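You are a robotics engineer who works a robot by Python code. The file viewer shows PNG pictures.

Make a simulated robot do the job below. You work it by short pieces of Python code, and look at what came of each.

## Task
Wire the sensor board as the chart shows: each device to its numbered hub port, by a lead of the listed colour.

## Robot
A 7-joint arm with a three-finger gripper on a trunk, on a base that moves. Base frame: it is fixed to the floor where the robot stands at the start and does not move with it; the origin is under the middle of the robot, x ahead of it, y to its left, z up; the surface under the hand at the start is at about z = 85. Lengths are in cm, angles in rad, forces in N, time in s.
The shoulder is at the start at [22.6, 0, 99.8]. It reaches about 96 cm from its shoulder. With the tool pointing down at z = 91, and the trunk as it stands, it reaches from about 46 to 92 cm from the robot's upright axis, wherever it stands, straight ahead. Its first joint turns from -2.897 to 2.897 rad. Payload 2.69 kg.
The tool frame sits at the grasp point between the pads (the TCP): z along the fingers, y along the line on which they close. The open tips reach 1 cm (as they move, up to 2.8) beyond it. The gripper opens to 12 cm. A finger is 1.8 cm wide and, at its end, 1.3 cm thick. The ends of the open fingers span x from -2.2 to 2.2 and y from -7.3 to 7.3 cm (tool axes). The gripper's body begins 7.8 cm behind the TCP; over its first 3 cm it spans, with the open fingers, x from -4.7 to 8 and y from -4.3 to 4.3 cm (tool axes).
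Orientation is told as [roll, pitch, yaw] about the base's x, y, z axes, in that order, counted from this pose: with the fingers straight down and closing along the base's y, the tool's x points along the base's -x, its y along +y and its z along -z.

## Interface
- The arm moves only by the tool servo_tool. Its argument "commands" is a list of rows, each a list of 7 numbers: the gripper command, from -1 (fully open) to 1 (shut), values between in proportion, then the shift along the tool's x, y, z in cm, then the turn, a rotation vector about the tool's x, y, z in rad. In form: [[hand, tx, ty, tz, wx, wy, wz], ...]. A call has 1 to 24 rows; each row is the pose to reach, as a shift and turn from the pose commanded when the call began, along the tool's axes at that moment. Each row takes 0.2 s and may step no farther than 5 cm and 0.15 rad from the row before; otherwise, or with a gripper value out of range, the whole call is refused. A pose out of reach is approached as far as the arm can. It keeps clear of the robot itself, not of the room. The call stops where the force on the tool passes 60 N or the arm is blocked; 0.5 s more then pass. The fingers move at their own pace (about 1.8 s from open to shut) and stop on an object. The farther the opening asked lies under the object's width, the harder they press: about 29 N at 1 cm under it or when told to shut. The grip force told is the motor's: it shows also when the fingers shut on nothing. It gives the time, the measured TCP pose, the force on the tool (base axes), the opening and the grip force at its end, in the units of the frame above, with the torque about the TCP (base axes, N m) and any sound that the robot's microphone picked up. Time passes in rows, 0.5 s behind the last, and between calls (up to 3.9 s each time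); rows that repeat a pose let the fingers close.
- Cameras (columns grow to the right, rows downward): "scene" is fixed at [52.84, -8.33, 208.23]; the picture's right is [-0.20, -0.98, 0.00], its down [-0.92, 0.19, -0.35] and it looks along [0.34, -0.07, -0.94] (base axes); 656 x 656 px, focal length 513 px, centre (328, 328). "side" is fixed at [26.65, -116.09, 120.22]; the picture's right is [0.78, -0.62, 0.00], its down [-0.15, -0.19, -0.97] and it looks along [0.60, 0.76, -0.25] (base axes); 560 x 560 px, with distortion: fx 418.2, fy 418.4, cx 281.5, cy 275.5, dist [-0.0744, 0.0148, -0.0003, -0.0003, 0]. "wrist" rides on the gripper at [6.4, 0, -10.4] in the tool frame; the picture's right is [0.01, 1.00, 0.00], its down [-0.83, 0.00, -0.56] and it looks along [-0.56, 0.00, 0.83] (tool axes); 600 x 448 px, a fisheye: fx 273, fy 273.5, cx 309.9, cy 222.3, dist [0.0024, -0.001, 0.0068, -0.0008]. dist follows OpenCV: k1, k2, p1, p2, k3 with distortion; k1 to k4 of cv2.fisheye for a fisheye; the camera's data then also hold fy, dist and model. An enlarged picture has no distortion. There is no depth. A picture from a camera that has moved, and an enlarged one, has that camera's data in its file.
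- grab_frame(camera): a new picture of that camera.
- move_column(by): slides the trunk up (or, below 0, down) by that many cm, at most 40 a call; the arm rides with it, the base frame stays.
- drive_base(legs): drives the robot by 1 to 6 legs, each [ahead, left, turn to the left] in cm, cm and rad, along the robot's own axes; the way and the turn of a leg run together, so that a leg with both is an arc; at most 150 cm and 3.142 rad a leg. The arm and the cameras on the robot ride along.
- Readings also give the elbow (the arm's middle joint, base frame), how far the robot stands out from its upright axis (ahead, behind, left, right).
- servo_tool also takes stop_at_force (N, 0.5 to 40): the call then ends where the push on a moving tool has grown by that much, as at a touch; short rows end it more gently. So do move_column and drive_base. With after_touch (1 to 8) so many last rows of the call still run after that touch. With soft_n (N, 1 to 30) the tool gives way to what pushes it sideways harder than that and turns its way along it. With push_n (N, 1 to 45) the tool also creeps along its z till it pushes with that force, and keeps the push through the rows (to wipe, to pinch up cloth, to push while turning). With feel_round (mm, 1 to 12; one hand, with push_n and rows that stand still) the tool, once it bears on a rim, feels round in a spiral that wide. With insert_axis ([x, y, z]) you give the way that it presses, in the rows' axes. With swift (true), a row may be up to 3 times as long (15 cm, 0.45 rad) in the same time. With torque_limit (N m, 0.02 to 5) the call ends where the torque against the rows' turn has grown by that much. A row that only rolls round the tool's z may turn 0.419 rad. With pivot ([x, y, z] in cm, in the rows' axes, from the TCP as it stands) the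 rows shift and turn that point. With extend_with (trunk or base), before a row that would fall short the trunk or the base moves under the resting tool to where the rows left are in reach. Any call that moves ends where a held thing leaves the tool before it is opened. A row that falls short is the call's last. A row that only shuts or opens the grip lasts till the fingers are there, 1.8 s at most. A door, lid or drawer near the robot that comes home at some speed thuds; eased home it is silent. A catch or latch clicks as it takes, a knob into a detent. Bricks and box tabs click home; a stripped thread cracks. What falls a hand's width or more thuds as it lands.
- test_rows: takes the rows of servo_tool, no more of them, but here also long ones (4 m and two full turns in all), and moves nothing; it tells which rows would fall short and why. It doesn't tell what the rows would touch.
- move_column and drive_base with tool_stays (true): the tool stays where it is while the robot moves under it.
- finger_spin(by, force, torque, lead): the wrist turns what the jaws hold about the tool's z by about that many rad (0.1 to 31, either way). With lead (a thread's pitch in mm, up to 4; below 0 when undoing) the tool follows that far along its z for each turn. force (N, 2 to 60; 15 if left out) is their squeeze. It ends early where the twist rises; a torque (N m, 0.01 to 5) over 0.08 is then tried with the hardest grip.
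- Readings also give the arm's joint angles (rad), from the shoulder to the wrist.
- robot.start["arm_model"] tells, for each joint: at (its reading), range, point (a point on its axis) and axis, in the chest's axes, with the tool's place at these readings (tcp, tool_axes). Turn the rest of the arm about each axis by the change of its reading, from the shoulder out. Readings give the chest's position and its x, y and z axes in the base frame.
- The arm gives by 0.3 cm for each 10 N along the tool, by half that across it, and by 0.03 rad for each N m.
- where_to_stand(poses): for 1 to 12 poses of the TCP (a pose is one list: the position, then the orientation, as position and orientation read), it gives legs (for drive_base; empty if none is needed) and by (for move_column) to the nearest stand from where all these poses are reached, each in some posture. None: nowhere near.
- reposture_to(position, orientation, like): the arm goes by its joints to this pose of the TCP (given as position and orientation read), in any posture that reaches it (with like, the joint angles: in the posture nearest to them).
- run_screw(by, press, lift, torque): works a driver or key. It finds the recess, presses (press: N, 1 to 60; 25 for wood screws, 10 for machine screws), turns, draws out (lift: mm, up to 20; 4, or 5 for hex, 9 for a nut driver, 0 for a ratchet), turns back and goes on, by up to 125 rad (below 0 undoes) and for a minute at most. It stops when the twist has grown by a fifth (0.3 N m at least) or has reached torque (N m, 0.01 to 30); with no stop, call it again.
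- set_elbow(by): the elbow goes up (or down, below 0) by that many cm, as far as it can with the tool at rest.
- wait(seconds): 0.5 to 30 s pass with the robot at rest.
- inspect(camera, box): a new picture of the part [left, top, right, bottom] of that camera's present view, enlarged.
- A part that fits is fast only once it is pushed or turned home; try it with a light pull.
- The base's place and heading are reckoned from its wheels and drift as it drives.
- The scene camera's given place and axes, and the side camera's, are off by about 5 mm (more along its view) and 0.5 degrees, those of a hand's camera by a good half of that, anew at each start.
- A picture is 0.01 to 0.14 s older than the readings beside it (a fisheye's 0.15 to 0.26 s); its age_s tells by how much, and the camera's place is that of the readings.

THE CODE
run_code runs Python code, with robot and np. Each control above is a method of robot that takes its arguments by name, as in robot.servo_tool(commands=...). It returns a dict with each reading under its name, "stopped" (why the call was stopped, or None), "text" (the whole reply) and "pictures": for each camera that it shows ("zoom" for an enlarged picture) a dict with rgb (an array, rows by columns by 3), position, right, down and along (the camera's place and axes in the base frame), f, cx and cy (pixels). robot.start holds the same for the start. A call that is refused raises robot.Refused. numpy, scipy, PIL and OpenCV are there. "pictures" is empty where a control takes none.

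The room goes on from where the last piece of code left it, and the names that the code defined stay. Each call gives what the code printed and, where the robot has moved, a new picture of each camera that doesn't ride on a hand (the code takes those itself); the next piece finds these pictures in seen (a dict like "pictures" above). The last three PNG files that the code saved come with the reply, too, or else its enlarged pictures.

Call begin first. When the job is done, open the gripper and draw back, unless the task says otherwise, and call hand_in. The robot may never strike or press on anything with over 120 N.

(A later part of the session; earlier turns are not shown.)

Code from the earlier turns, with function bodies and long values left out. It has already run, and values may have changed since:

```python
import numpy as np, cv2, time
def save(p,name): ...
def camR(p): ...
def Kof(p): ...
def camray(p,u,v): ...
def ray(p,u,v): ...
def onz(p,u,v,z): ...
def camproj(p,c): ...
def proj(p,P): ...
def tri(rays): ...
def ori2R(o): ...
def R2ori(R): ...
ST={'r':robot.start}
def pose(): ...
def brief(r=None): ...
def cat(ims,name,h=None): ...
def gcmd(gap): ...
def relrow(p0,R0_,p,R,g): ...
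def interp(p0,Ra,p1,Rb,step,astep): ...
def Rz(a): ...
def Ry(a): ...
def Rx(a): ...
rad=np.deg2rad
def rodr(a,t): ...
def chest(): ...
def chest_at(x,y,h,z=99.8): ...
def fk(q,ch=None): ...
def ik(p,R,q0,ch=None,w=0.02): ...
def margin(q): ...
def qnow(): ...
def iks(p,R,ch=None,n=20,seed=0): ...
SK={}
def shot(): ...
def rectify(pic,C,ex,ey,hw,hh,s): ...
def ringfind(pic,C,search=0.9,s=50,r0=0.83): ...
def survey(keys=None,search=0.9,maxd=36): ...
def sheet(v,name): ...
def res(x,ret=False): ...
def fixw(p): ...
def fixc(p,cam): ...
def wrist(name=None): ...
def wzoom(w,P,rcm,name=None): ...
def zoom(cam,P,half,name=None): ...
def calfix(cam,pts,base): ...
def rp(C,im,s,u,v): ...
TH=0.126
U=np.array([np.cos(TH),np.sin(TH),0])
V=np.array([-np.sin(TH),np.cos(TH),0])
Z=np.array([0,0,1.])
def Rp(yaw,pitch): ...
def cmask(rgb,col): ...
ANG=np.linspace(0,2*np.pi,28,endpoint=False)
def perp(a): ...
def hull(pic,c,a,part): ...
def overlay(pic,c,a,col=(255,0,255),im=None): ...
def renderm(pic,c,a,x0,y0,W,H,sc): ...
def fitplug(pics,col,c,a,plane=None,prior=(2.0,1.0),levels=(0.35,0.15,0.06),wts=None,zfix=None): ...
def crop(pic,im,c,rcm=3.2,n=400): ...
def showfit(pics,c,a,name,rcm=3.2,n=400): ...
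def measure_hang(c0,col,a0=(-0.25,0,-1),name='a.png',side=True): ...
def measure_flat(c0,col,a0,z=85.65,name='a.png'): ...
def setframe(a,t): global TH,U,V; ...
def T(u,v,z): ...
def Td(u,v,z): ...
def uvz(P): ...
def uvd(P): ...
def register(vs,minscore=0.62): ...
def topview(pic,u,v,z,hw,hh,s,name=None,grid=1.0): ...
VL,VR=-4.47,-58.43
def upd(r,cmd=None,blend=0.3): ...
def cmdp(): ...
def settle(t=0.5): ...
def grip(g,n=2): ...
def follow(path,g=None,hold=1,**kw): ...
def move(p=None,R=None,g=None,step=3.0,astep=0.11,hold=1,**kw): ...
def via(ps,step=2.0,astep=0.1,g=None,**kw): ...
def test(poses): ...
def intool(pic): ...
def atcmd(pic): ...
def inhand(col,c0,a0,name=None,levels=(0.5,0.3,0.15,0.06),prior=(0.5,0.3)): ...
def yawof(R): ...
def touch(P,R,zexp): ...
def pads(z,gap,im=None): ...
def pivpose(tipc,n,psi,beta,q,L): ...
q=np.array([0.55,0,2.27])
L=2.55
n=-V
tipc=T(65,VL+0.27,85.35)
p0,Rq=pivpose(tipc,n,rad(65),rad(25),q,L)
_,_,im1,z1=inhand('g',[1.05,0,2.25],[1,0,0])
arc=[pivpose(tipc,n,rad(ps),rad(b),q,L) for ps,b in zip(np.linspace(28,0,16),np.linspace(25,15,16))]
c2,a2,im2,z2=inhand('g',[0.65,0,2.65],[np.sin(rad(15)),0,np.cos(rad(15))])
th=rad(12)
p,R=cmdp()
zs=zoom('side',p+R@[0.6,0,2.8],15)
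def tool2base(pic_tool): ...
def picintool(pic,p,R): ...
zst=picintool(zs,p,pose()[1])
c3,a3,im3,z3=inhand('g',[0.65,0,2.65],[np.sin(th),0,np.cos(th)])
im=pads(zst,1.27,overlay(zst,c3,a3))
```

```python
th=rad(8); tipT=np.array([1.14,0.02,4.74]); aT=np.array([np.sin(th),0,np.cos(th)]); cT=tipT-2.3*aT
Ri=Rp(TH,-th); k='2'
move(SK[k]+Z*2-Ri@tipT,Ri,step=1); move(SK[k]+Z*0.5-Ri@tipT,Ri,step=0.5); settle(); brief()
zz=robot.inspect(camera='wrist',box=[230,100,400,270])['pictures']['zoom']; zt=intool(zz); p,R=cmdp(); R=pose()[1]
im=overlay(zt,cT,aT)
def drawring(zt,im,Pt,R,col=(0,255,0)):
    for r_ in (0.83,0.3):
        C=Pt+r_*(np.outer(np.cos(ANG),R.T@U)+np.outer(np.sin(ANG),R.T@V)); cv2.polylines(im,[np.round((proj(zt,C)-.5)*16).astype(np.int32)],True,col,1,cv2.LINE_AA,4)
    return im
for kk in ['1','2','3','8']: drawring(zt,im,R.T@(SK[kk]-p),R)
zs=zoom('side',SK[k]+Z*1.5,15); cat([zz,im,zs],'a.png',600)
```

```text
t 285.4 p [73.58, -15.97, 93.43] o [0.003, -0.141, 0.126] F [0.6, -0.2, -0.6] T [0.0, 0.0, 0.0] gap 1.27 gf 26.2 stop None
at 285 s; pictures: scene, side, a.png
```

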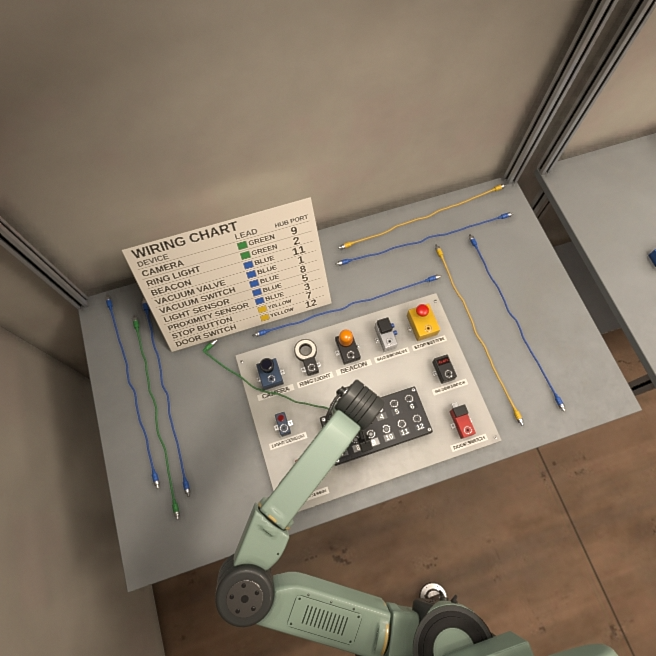

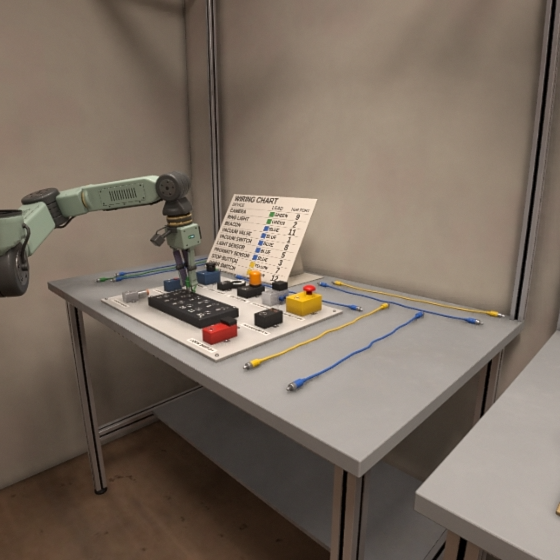

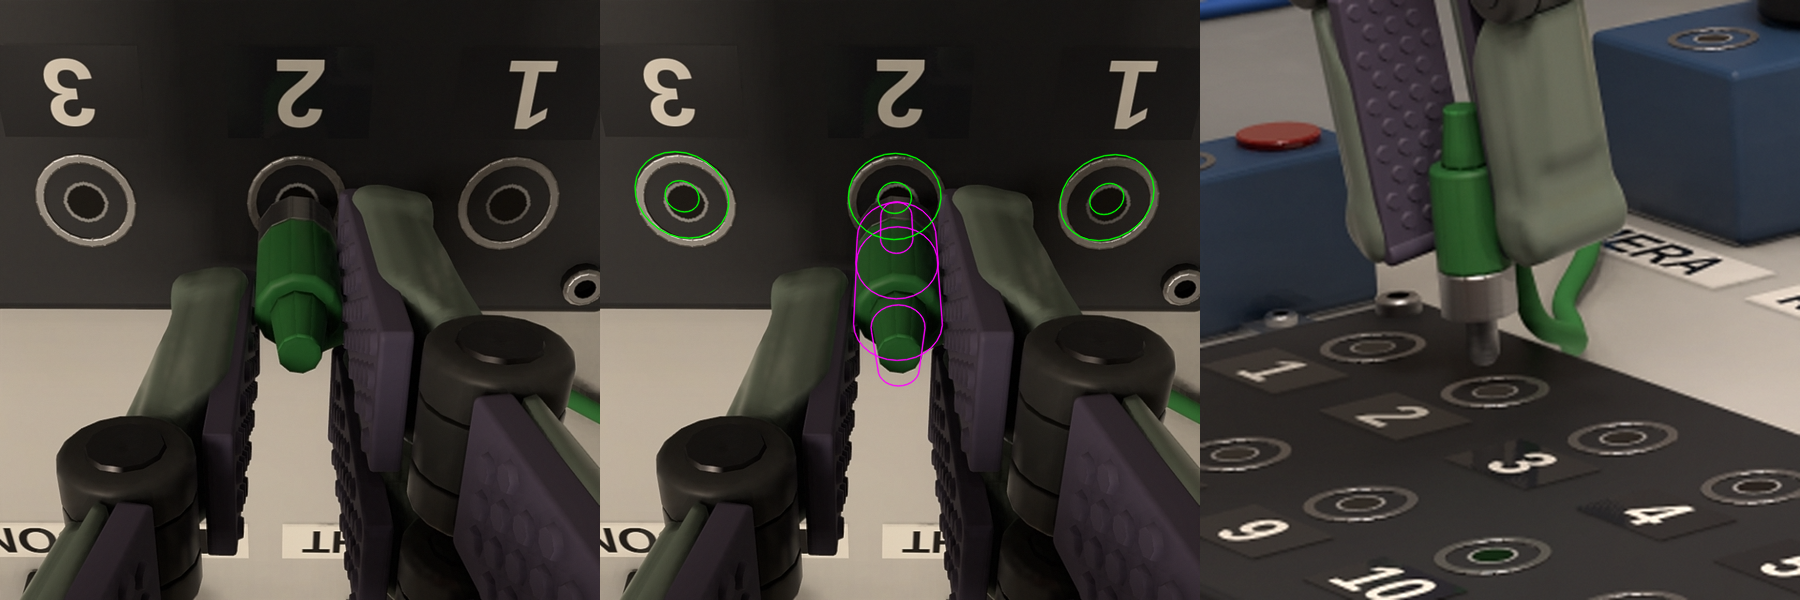

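```python
th=rad(5); tipT=np.array([1.15,0.02,4.8]); Ri=Rp(TH,-th)
tgt=SK[k]+U*0.09
move(tgt+Z*0.3-Ri@tipT,Ri,step=0.3)
for d in np.arange(0.1,-1.25,-0.1):
    r=move(tgt+Z*d-Ri@tipT,Ri,step=0.3,hold=2)
    F=np.array(r['mean force']); print(round(d,2),'tipz',round((pose()[0]+pose()[1]@tipT)[2]-SK[k][2],2),uvd(F),r['torque'],[l for l in r['text'].split('\n') if 'sound' in l or 'click' in l or 'heard' in l])
    if np.linalg.norm(F)>9: break
zz=robot.inspect(camera='wrist',box=[230,100,400,270])['pictures']['zoom']
zs=zoom('side',SK[k]+Z*1.5,15); cat([zz,zs],'a.png',600); print(r['text'])
```

```text
0.1 tipz 0.11 [-0.18  -0.218 -0.13 ] [-0.01, 0.0, -0.01] []
0.0 tipz -0.0 [ 0.324 -0.375  0.26 ] [-0.01, 0.01, -0.01] []
-0.1 tipz -0.04 [-0.051 -0.084  0.33 ] [0.01, 0.01, 0.02] []
-0.2 tipz -0.18 [ 0.672 -0.26   0.58 ] [0.02, 0.09, 0.0] []
-0.3 tipz -0.2 [ 2.263 -1.275  2.09 ] [-0.03, -0.13, 0.0] []
-0.4 tipz -0.19 [ 3.011 -1.494  2.62 ] [-0.03, -0.16, 0.0] []
-0.5 tipz -0.25 [ 3.152 -1.271  3.26 ] [-0.03, -0.15, -0.01] []
-0.6 tipz -0.47 [ 3.197 -1.156  4.8  ] [-0.03, -0.11, -0.03] []
-0.7 tipz -0.44 [ 1.635 -0.991  5.24 ] [-0.05, -0.11, 0.03] []
-0.8 tipz -0.47 [ 3.666 -0.965  6.07 ] [-0.02, -0.15, 0.0] []
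-0.9 tipz -0.6 [ 3.502 -0.752  7.48 ] [-0.02, -0.12, 0.01] []
-1.0 tipz -0.63 [ 3.805 -0.439  8.21 ] [0.0, -0.12, 0.01] []
t: 294.8
position: [74.0, -15.93, 92.52]
orientation: [-0.001, -0.092, 0.13]
force: [4.1, 0.4, 7.8]
mean force: [3.83, 0.06, 8.21]
torque: [0.0, -0.12, 0.01]
finger_gap: 1.27
gripper_force: 26.3
joint angles: [-1.087, 1.765, 1.346, 1.998, 1.375, 1.637, 2.175]
elbow: [45.66, 8.26, 110.66]
joints allow a turn about the tool's z of: [0.873, -5.236]
trunk travel left (down, up): [-60.7, 0.6]
robot x, y, heading: [6.86, -25.42, 0.105]
stands out: [71.5, 30.6, 36.4, 30.6]
chest position: [19.31, -24.33, 103.08]
chest axes: [[0.9944, 0.1052, 0.0004], [-0.1052, 0.9944, 0.0001], [-0.0004, -0.0001, 1.0]]
at 295 s; pictures: scene, side, a.png
```

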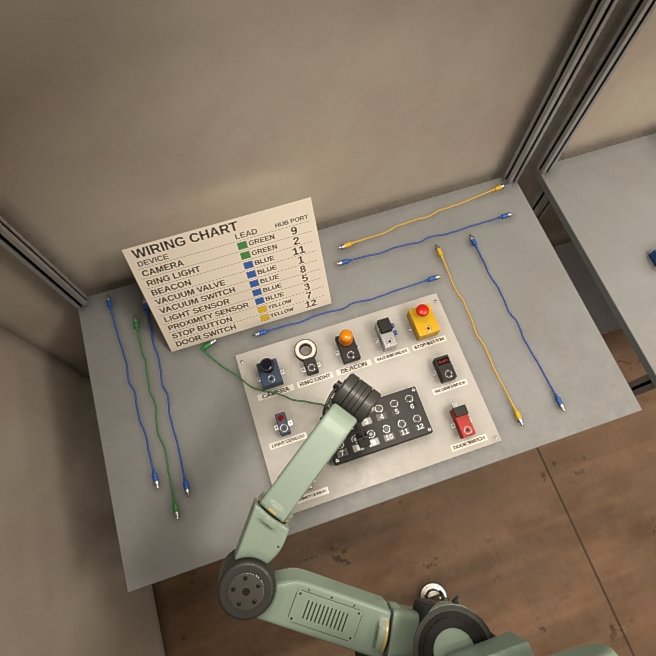

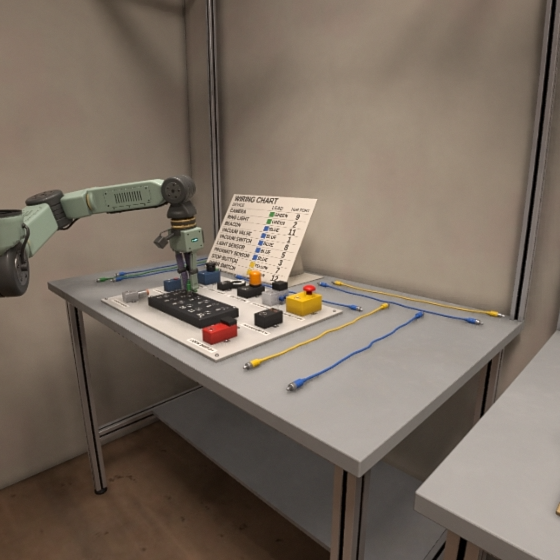

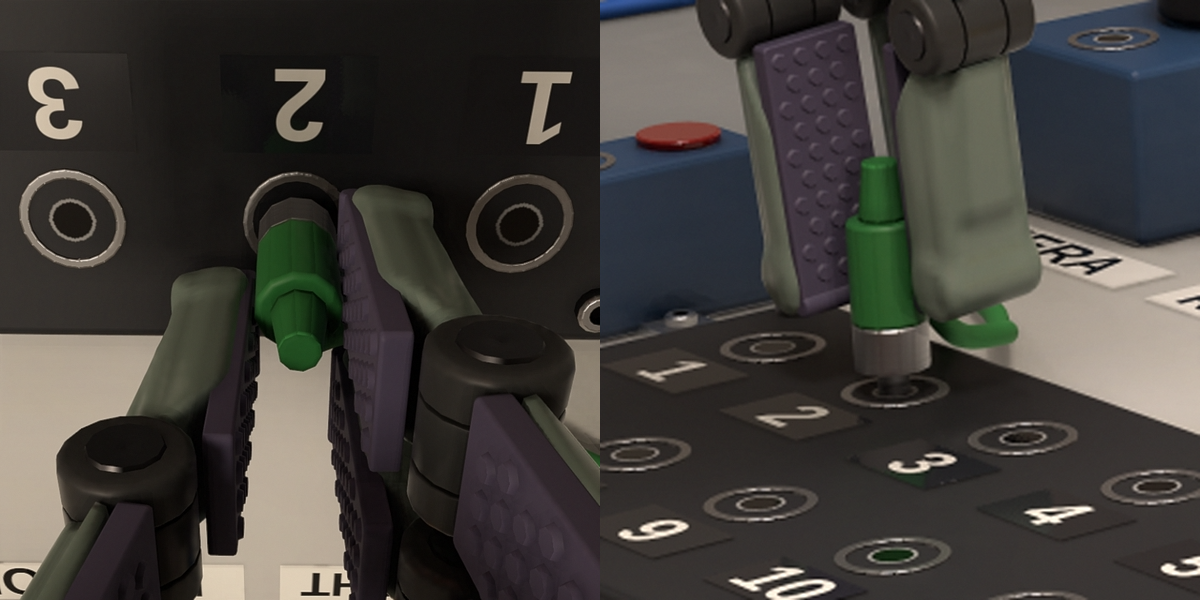

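```python
tgt=tgt+U*0.06
for d in np.arange(-1.0,-2.05,-0.1):
    r=move(tgt+Z*d-Ri@tipT,Ri,step=0.3,hold=2)
    F=np.array(r['mean force']); print(round(d,2),'tipz',round((pose()[0]+pose()[1]@tipT)[2]-SK[k][2],2),uvd(F),r['torque'],[l for l in r['text'].split('\n') if 'sound' in l or 'click' in l or 'heard' in l])
    if np.linalg.norm(F)>21: break
zz=robot.inspect(camera='wrist',box=[230,100,400,270])['pictures']['zoom']
zs=zoom('side',SK[k]+Z*1.5,15); cat([zz,zs],'a.png',600); print(r.keys())
```

```text
-1.0 tipz -0.64 [1.774 0.302 8.2  ] [0.0, -0.03, -0.01] []
-1.1 tipz -0.63 [ 1.137 -0.633  8.78 ] [0.01, -0.01, -0.01] []
-1.2 tipz -0.72 [ 1.229 -0.01  10.4  ] [0.01, 0.02, -0.04] []
-1.3 tipz -0.98 [1.119 0.075 8.53 ] [0.01, 0.01, 0.0] []
-1.4 tipz -0.94 [ 2.953 -0.095  8.11 ] [0.01, -0.06, 0.02] ['heard: snap']
-1.5 tipz -1.09 [ 3.574 -0.277  8.61 ] [0.05, -0.07, -0.03] []
-1.6 tipz -1.11 [ 1.195  0.499 10.51 ] [0.05, 0.06, 0.01] []
-1.7 tipz -1.1 [ 0.993  0.808 12.94 ] [0.09, 0.02, 0.02] []
-1.8 tipz -1.1 [ 1.055  0.588 14.98 ] [0.04, 0.06, 0.0] []
-1.9 tipz -1.11 [ 0.961  0.64  16.81 ] [0.05, 0.1, 0.0] []
-2.0 tipz -1.1 [ 1.085 -0.798 19.43 ] [0.02, 0.12, 0.01] []
dict_keys(['stopped', 'text', 't', 'position', 'orientation', 'force', 'mean force', 'torque', 'finger_gap', 'gripper_force', 'joint angles', 'elbow', "joints allow a turn about the tool's z of", 'trunk travel left (down, up)', 'robot x, y, heading', 'stands out', 'chest position', 'chest axes', 'pictures'])
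at 303 s; pictures: scene, side, a.png
```

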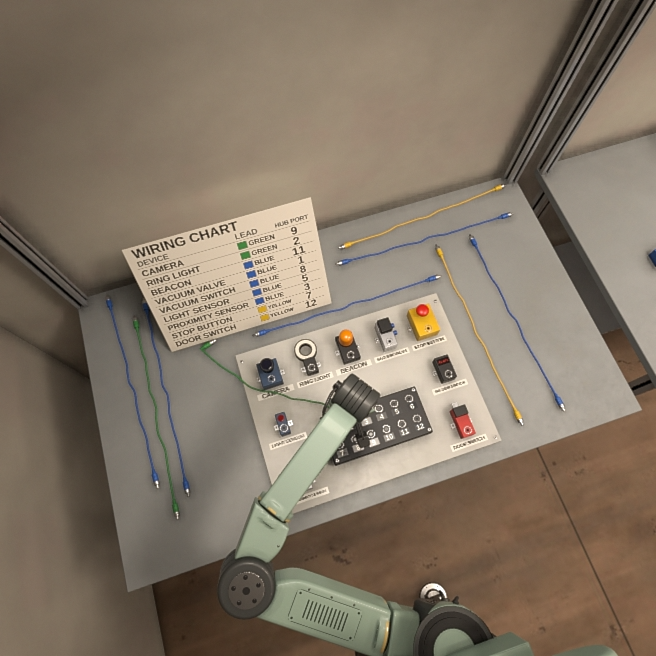

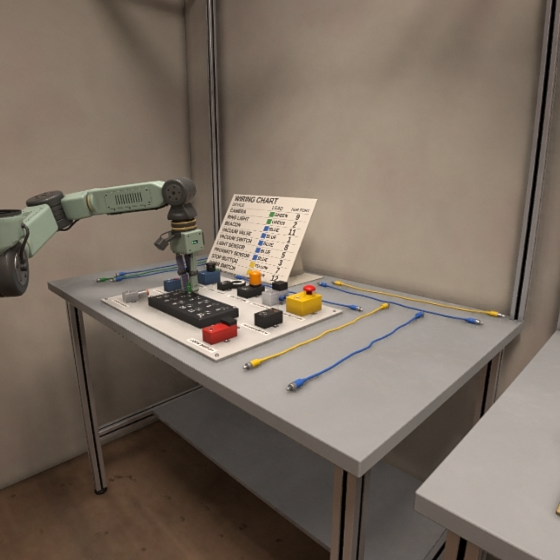

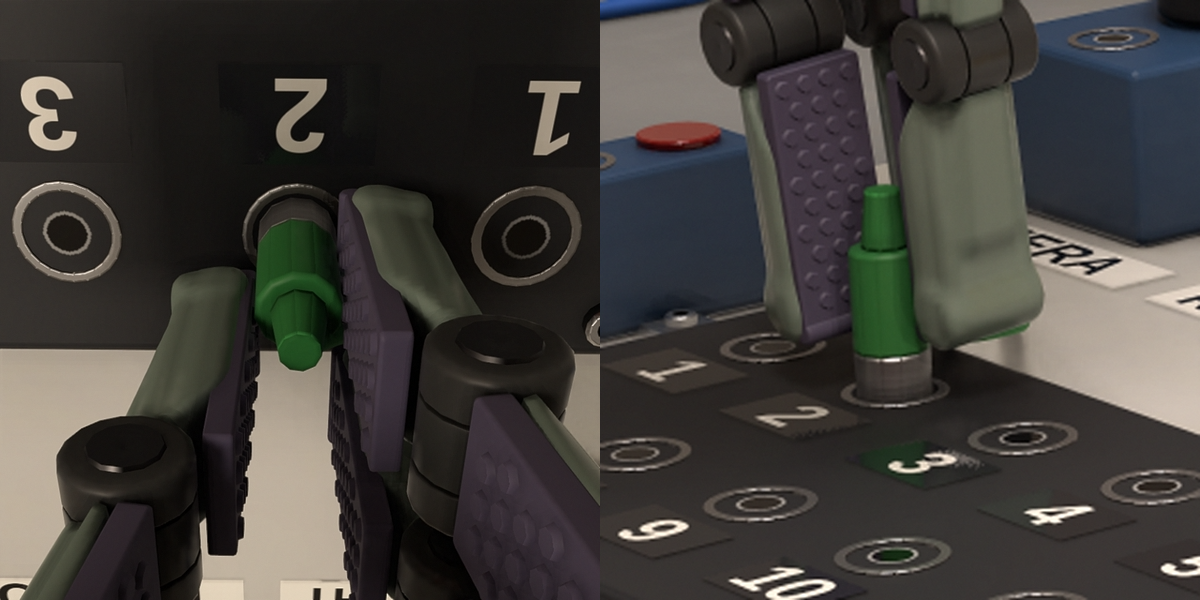

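```python
r=move(tgt+Z*(-0.93)-Ri@tipT,Ri,step=0.3,hold=3); print('pull',uvd(np.array(r['mean force'])),(pose()[0]+pose()[1]@tipT)[2]-SK[k][2])
r=move(tgt+Z*(-1.2)-Ri@tipT,Ri,step=0.3,hold=1)
grip(gcmd(2.1),3); brief()
move(cmdp()[0]+Z*5,step=0.7); move(cmdp()[0]+Z*6,step=2); settle(); brief()
zs=zoom('side',SK[k]+Z*1.5,30); w=wrist(); cat([zs,w],'a.png',560)
```

```text
pull [-0.202 -0.922 -5.88 ] -1.1006487994134488
t 305.6 p [73.87, -15.88, 92.01] o [0.0, -0.086, 0.128] F [-0.8, 0.1, 1.0] T [0.03, 0.01, -0.04] gap 2.08 gf 0.0 stop None
t 309.3 p [73.8, -15.86, 102.83] o [-0.003, -0.084, 0.129] F [0.2, 0.7, -0.4] T [0.0, 0.0, 0.04] gap 2.08 gf 0.0 stop None
at 309 s; pictures: scene, side, a.png
```

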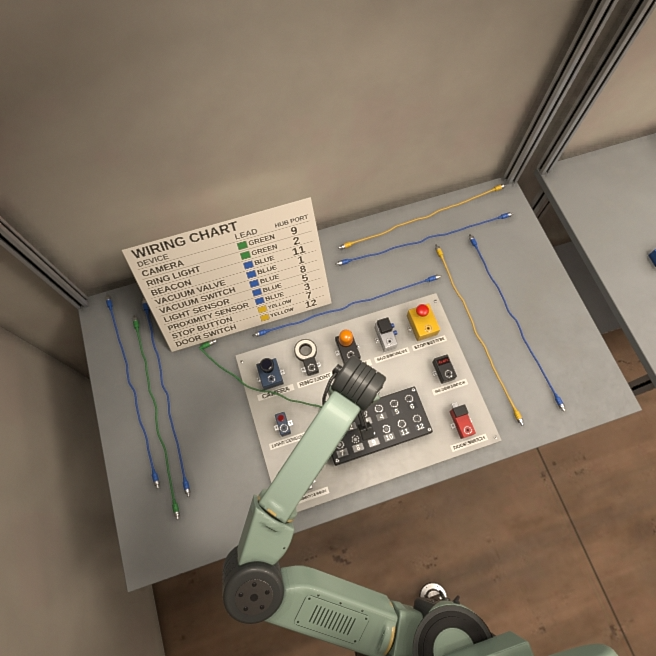

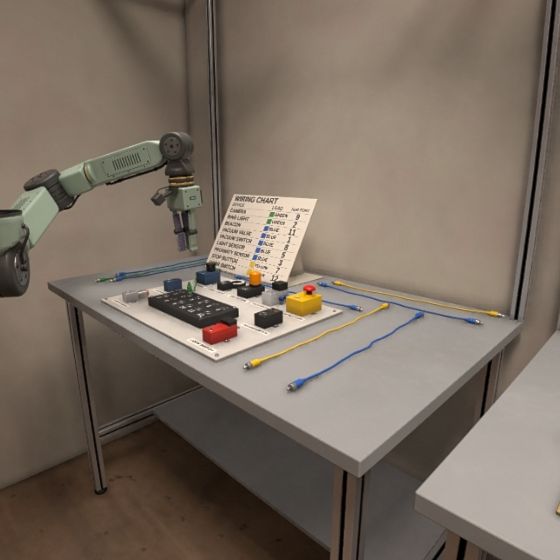

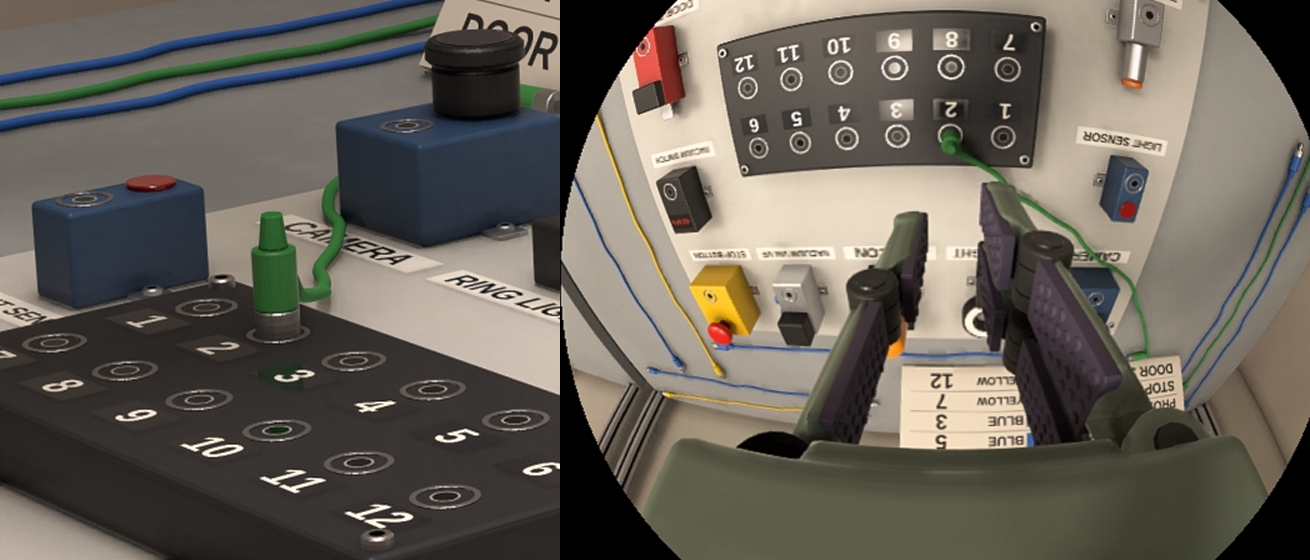

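```python
DONE={'2':'g'}
move(T(70,-30,105),Rp(TH,0),g=-1)
r=upd(robot.drive_base(legs=[[9.5,0,0]])); brief(); print(r['robot x, y, heading'])
def reg2():
    move(T(67,-33,104),Rp(TH,0),g=-1); settle(); a=survey([k for k in ['1','4','6','7','10','12'] if k not in DONE],search=1.2)
    move(T(68,-30,104),Rp(TH+1.2,0),g=-1); settle(); b=survey([k for k in ['4','6','9','10','12'] if k not in DONE],search=1.2)
    for v in (a,b): print({k:(round(o['score'],2),np.round(uvd(o['P']-SK[k])[:2],2).tolist()) for k,o in v['obs'].items()})
    register([a,b]); print(ST['r']['joint angles'])
reg2()
z=zoom('scene',T(90,0,86),50); topview(z,90,0,85.65,12,14,25,'a.png',2)
```

```text
t 312.2 p [82.71, -19.36, 104.94] o [0.003, -0.002, 0.136] F [0.4, -0.3, -0.6] T [-0.01, 0.0, 0.02] gap 12.02 gf 0.0 stop None
[15.94, -24.72, 0.101]
{'1': (0.81, [-0.19, -0.2]), '4': (0.9, [-0.18, -0.2]), '6': (0.86, [-0.19, -0.22]), '7': (0.83, [-0.19, -0.19]), '10': (0.89, [-0.19, -0.21]), '12': (0.91, [-0.19, -0.22])}
{'4': (0.93, [-0.08, -0.15]), '6': (0.91, [-0.09, -0.16]), '9': (0.76, [-0.09, -0.18]), '10': (0.9, [-0.08, -0.16]), '12': (0.92, [-0.08, -0.15])}
frame 0.004337760811494674 [-0.231  0.13 ] spread [0.049 0.031]
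[-1.208, 2.025, 1.049, 2.14, 0.904, 1.714, 0.812]
at 317 s; pictures: scene, side, a.png
```

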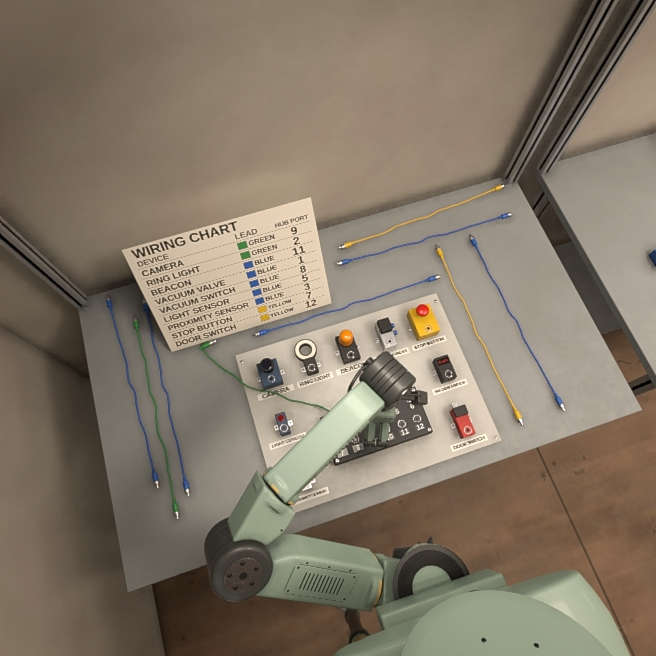

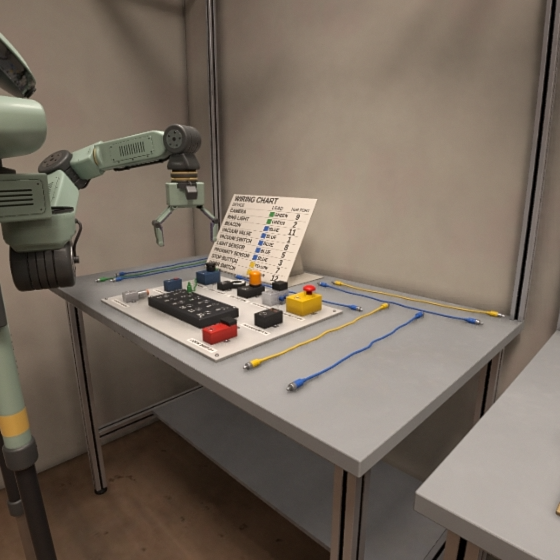

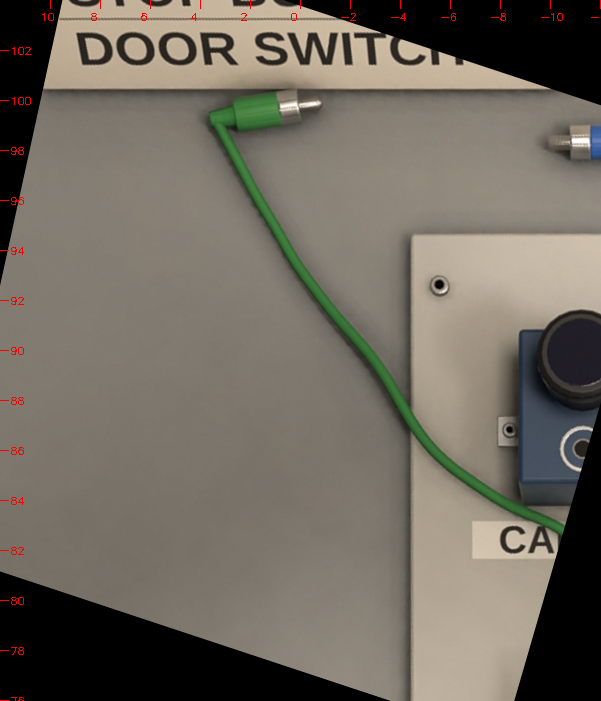

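```python
def pick_cable(u,v,ang,z=85.0,yaw=None,gap=2.2):
    R=Rp(TH+ang if yaw is None else yaw,0)
    move(T(u,v,z+9),R,g=gcmd(gap)); move(T(u,v,z+4.2),R,step=1.5); settle(); return R
move(T(80,-8,103),Rp(TH+0.5,0),g=gcmd(2.2))
Rc=pick_cable(95,0.8,0.5); w=wrist(); z=wzoom(w,T(95,0.8,85.3),6); im=topview(z,95,0.8,85.3,5,6,45); cat([w,im],'a.png'); print(ST['r']['text'])
```

```text
t: 323.1
position: [93.76, 13.28, 89.19]
orientation: [0.003, 0.0, 0.634]
force: [0.3, 0.9, -0.8]
mean force: [0.05, 0.44, 0.03]
torque: [0.02, 0.0, 0.0]
finger_gap: 2.27
gripper_force: 0.1
joint angles: [-0.984, 1.709, 1.518, 1.026, 1.48, 1.688, 2.564]
elbow: [58.03, 7.56, 108.24]
trunk travel left (down, up): [-60.7, 0.6]
robot x, y, heading: [16.32, -24.72, 0.101]
stands out: [85.9, 30.6, 35.8, 30.6]
chest position: [28.8, -23.18, 103.14]
chest axes: [[0.9944, 0.1058, 0.0], [-0.1058, 0.9944, 0.0], [0.0, 0.0, 1.0]]
at 323 s; pictures: scene, side, a.png
```

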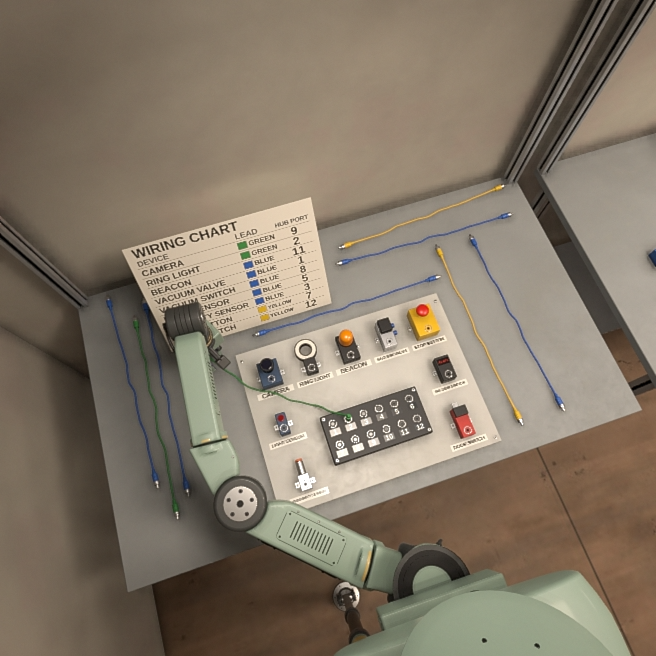

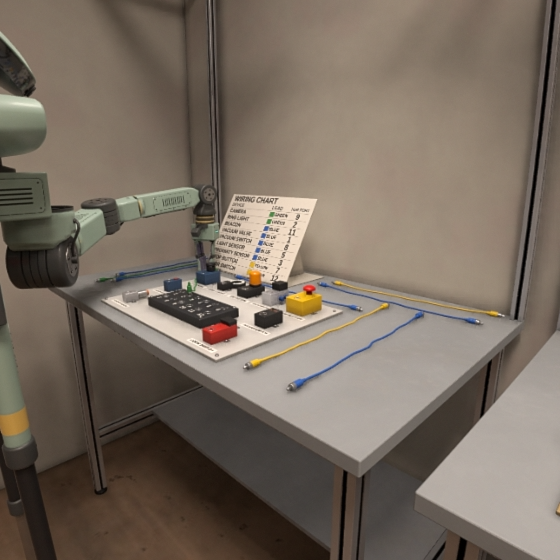

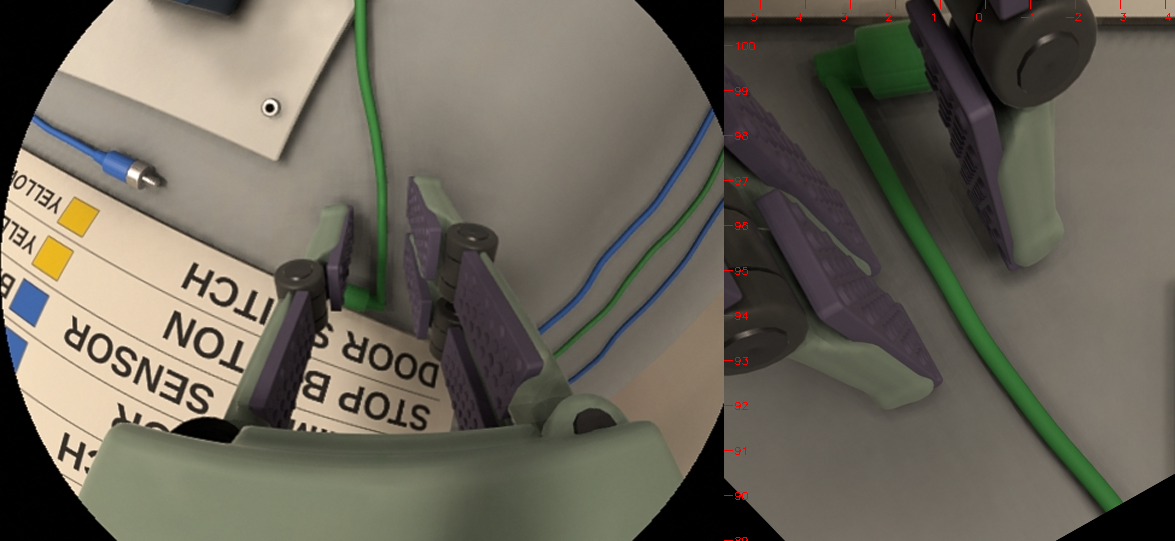

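```python
move(T(95,0.75,87.9),Rc,step=0.7); grip(gcmd(0.1),3); brief()
via([(T(94,0.75,88.3),Rc),(T(80,1.5,88.3),Rp(TH+0.9,0)),(T(79.5,1.5,88.0),Rp(TH+0.9,0))],step=1.0)
grip(gcmd(2.2),2); move(T(81,1.5,97),Rp(TH+1.3,0),step=1.5); grip(gcmd(7),2); settle()
w=wrist(); z=wzoom(w,T(84,1,85.3),10); im=topview(z,84,1,85.65,8,9,30); cat([w,im],'a.png')
```

```text
t 325.3 p [93.76, 13.17, 87.98] o [0.001, -0.001, 0.626] F [0.6, 0.9, -0.1] T [0.02, 0.01, -0.01] gap 0.35 gf 29.2 stop None
at 334 s; pictures: scene, side, a.png
```

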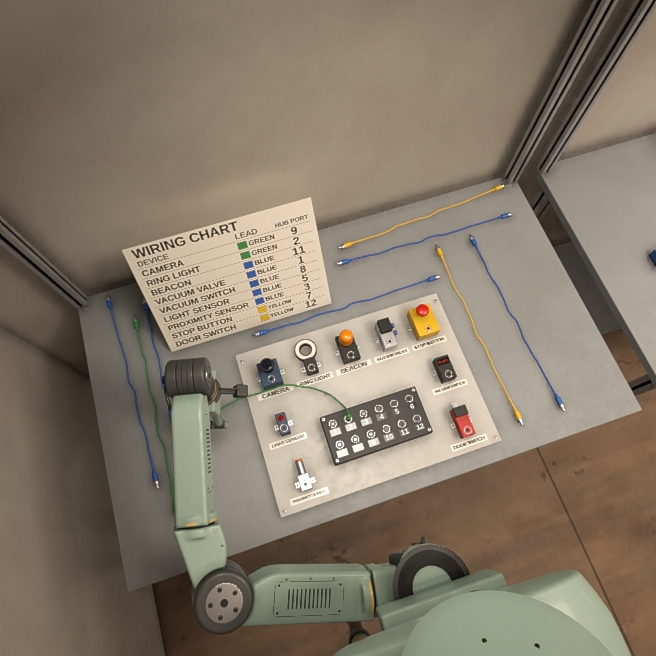

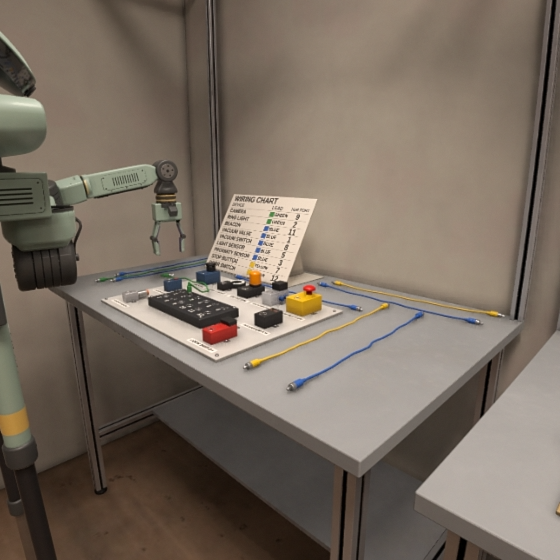

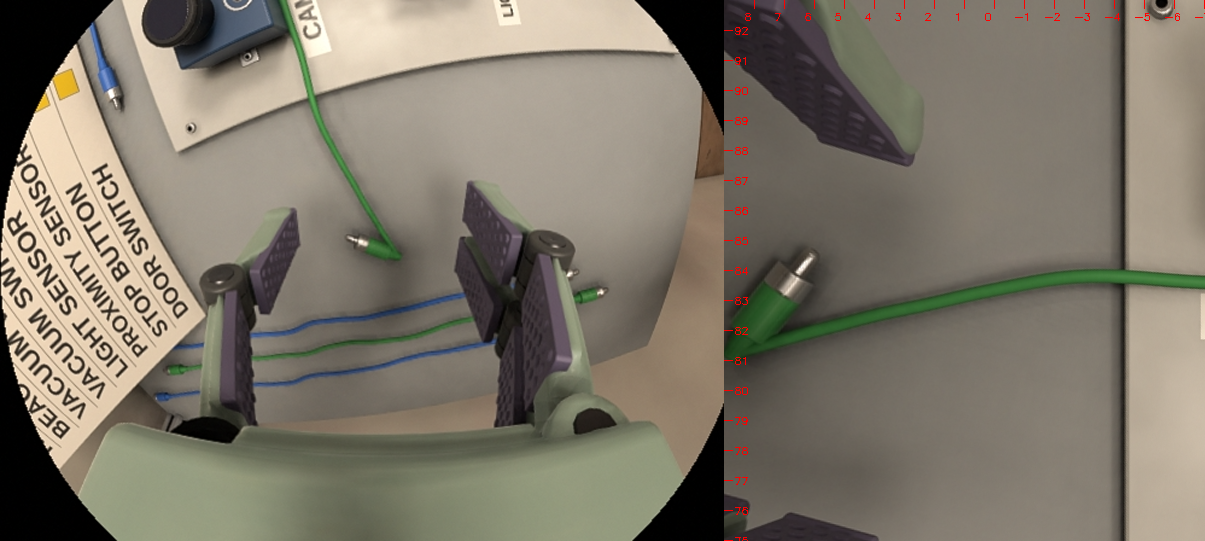

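```python
lib10=r'''
def nearyaw(y,lo=-0.7):
    """yaw in the range that joint 7 allows"""
    return (y-lo)%(2*np.pi)+lo
def turnto(p,yaw,pitch=0,step=2.0,astep=0.11,g=None,**kw):
    """move, turning by way of the given yaw (no short cut through the joint's stop)"""
    p0,Ra=cmdp(); y0=ST.get('yaw',0); yc=yawof(Ra); y0=nearyaw(yc,yawlo())
    pit0=np.arcsin(np.clip(Ra[2,0],-1,1)); p=np.array(p,float)
    n=int(max(1,np.ceil(np.linalg.norm(p-p0)/step),np.ceil(np.hypot(yaw-y0,pitch-pit0)/astep)))
    return follow([(p0+(p-p0)*i/n,Rp(y0+(yaw-y0)*i/n,pit0+(pitch-pit0)*i/n)) for i in range(1,n+1)],g,**kw)
def yawlo():
    # the present yaw, unwrapped by joint 7: yaw+q7 lies near 0.8..3.4 in this posture
    return 2.2-qnow()[6]-np.pi
def yawnow(): return nearyaw(yawof(cmdp()[1]),yawlo())
def swing(c,a,dang,yaw,zt=85.55):
    J=c-2.3*a; J[2]=0; a=np.array([a[0],a[1],0]); P=J+a*3.3
    turnto(P+Z*(zt+2.8+3),yaw,g=gcmd(2.2)); move(P+Z*(zt+2.8),step=0.7,stop_at_force=5); grip(gcmd(1.6),2)
    n=int(abs(dang)/0.08)+1
    follow([(J+Rz(dang*i/n)@a*3.3+Z*(zt+2.8),Rp(yaw+dang*i/n,0)) for i in range(1,n+1)])
    grip(gcmd(2.6),2); move(cmdp()[0]+Z*5,step=1.0); settle()
    a2=Rz(dang)@a; return J+2.3*a2+Z*85.65,a2
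'''
open('lib10.py','w').write(lib10); exec(lib10)
print(yawnow(),qnow())
c,a,_=measure_flat(T(82.9,7.3,85.65),'g',Td(0.8,-0.6,0),name='b.png')
yaw=nearyaw(np.arctan2(-a[1],-a[0])); print(yaw)
c,a=swing(c,a,rad(70),yaw); brief()
c,a,_=measure_flat(c,'g',a,name='a.png')
```

```text
1.431038249636492 [-1.403  1.84   1.395  1.555  1.302  1.742  1.618]
flat [80.99  18.18  85.653] [ 0.87  -0.493 -0.007] uv [82.878  7.341 85.653] [0.79]
2.6254979488598087
t 345.4 p [81.6, 21.46, 93.31] o [0.006, -0.001, -2.438] F [0.3, -0.5, 0.7] T [-0.01, 0.01, -0.04] gap 2.6 gf 0.0 stop None
flat [80.723 21.241 85.65 ] [ 0.946  0.325 -0.004] uv [83.011 10.411 85.65 ] [0.82]
at 345 s; pictures: scene, side, b.png, a.png
```

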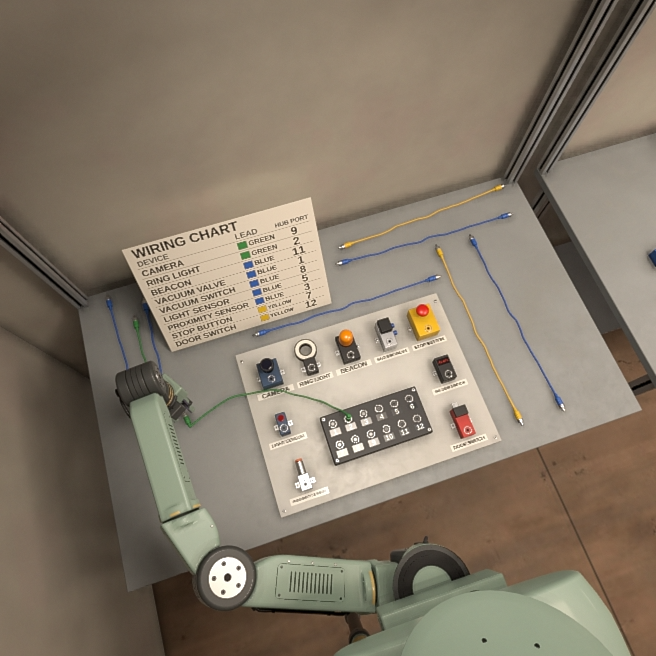

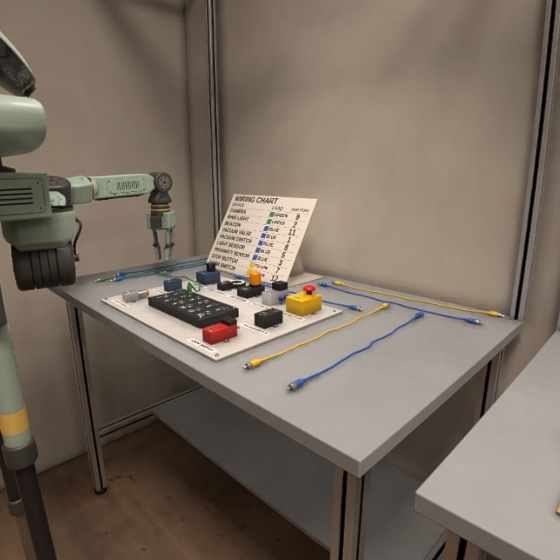

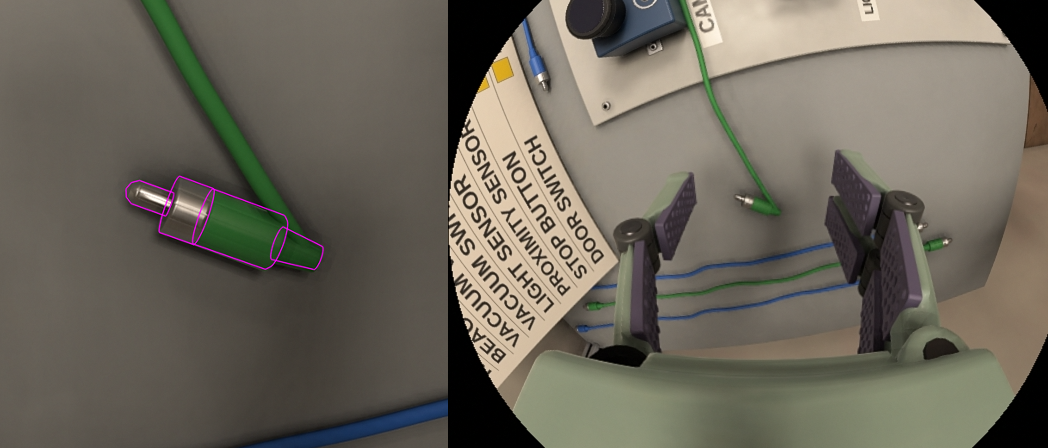

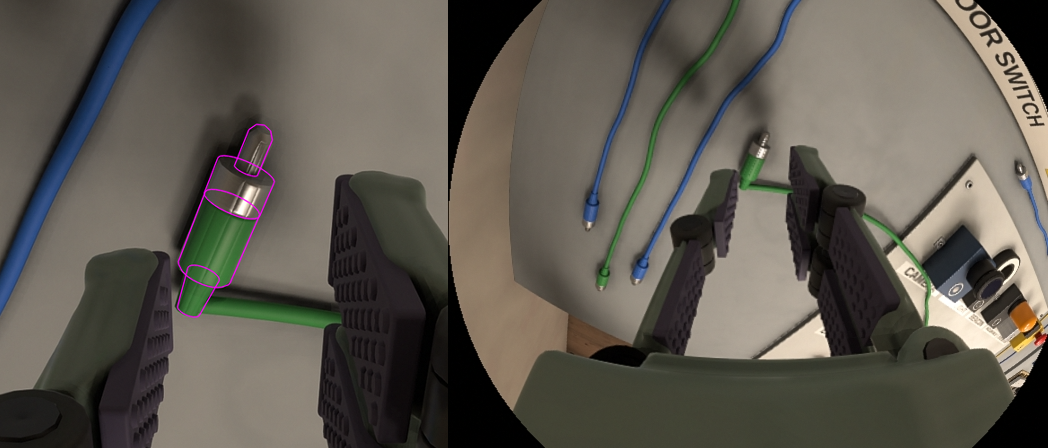

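```python
yaw=nearyaw(np.arctan2(-a[1],-a[0])); print(yaw)
c,a=swing(c,a,rad(85),yaw); brief(); print(qnow())
c,a,_=measure_flat(c,'g',a,name='a.png')
```

```text
3.4728535766413486
t 355.8 p [77.78, 23.71, 93.31] o [-0.003, -0.006, -1.329] F [-0.6, 0.3, 1.1] T [-0.01, -0.02, -0.02] gap 2.57 gf 0.1 stop None
[-1.417  1.939  1.686  1.283  1.182  1.573 -1.552]
flat [78.199 23.05  85.647] [-0.451  0.892  0.001] uv [80.744 12.532 85.647] [0.94]
at 356 s; pictures: scene, side, a.png
```

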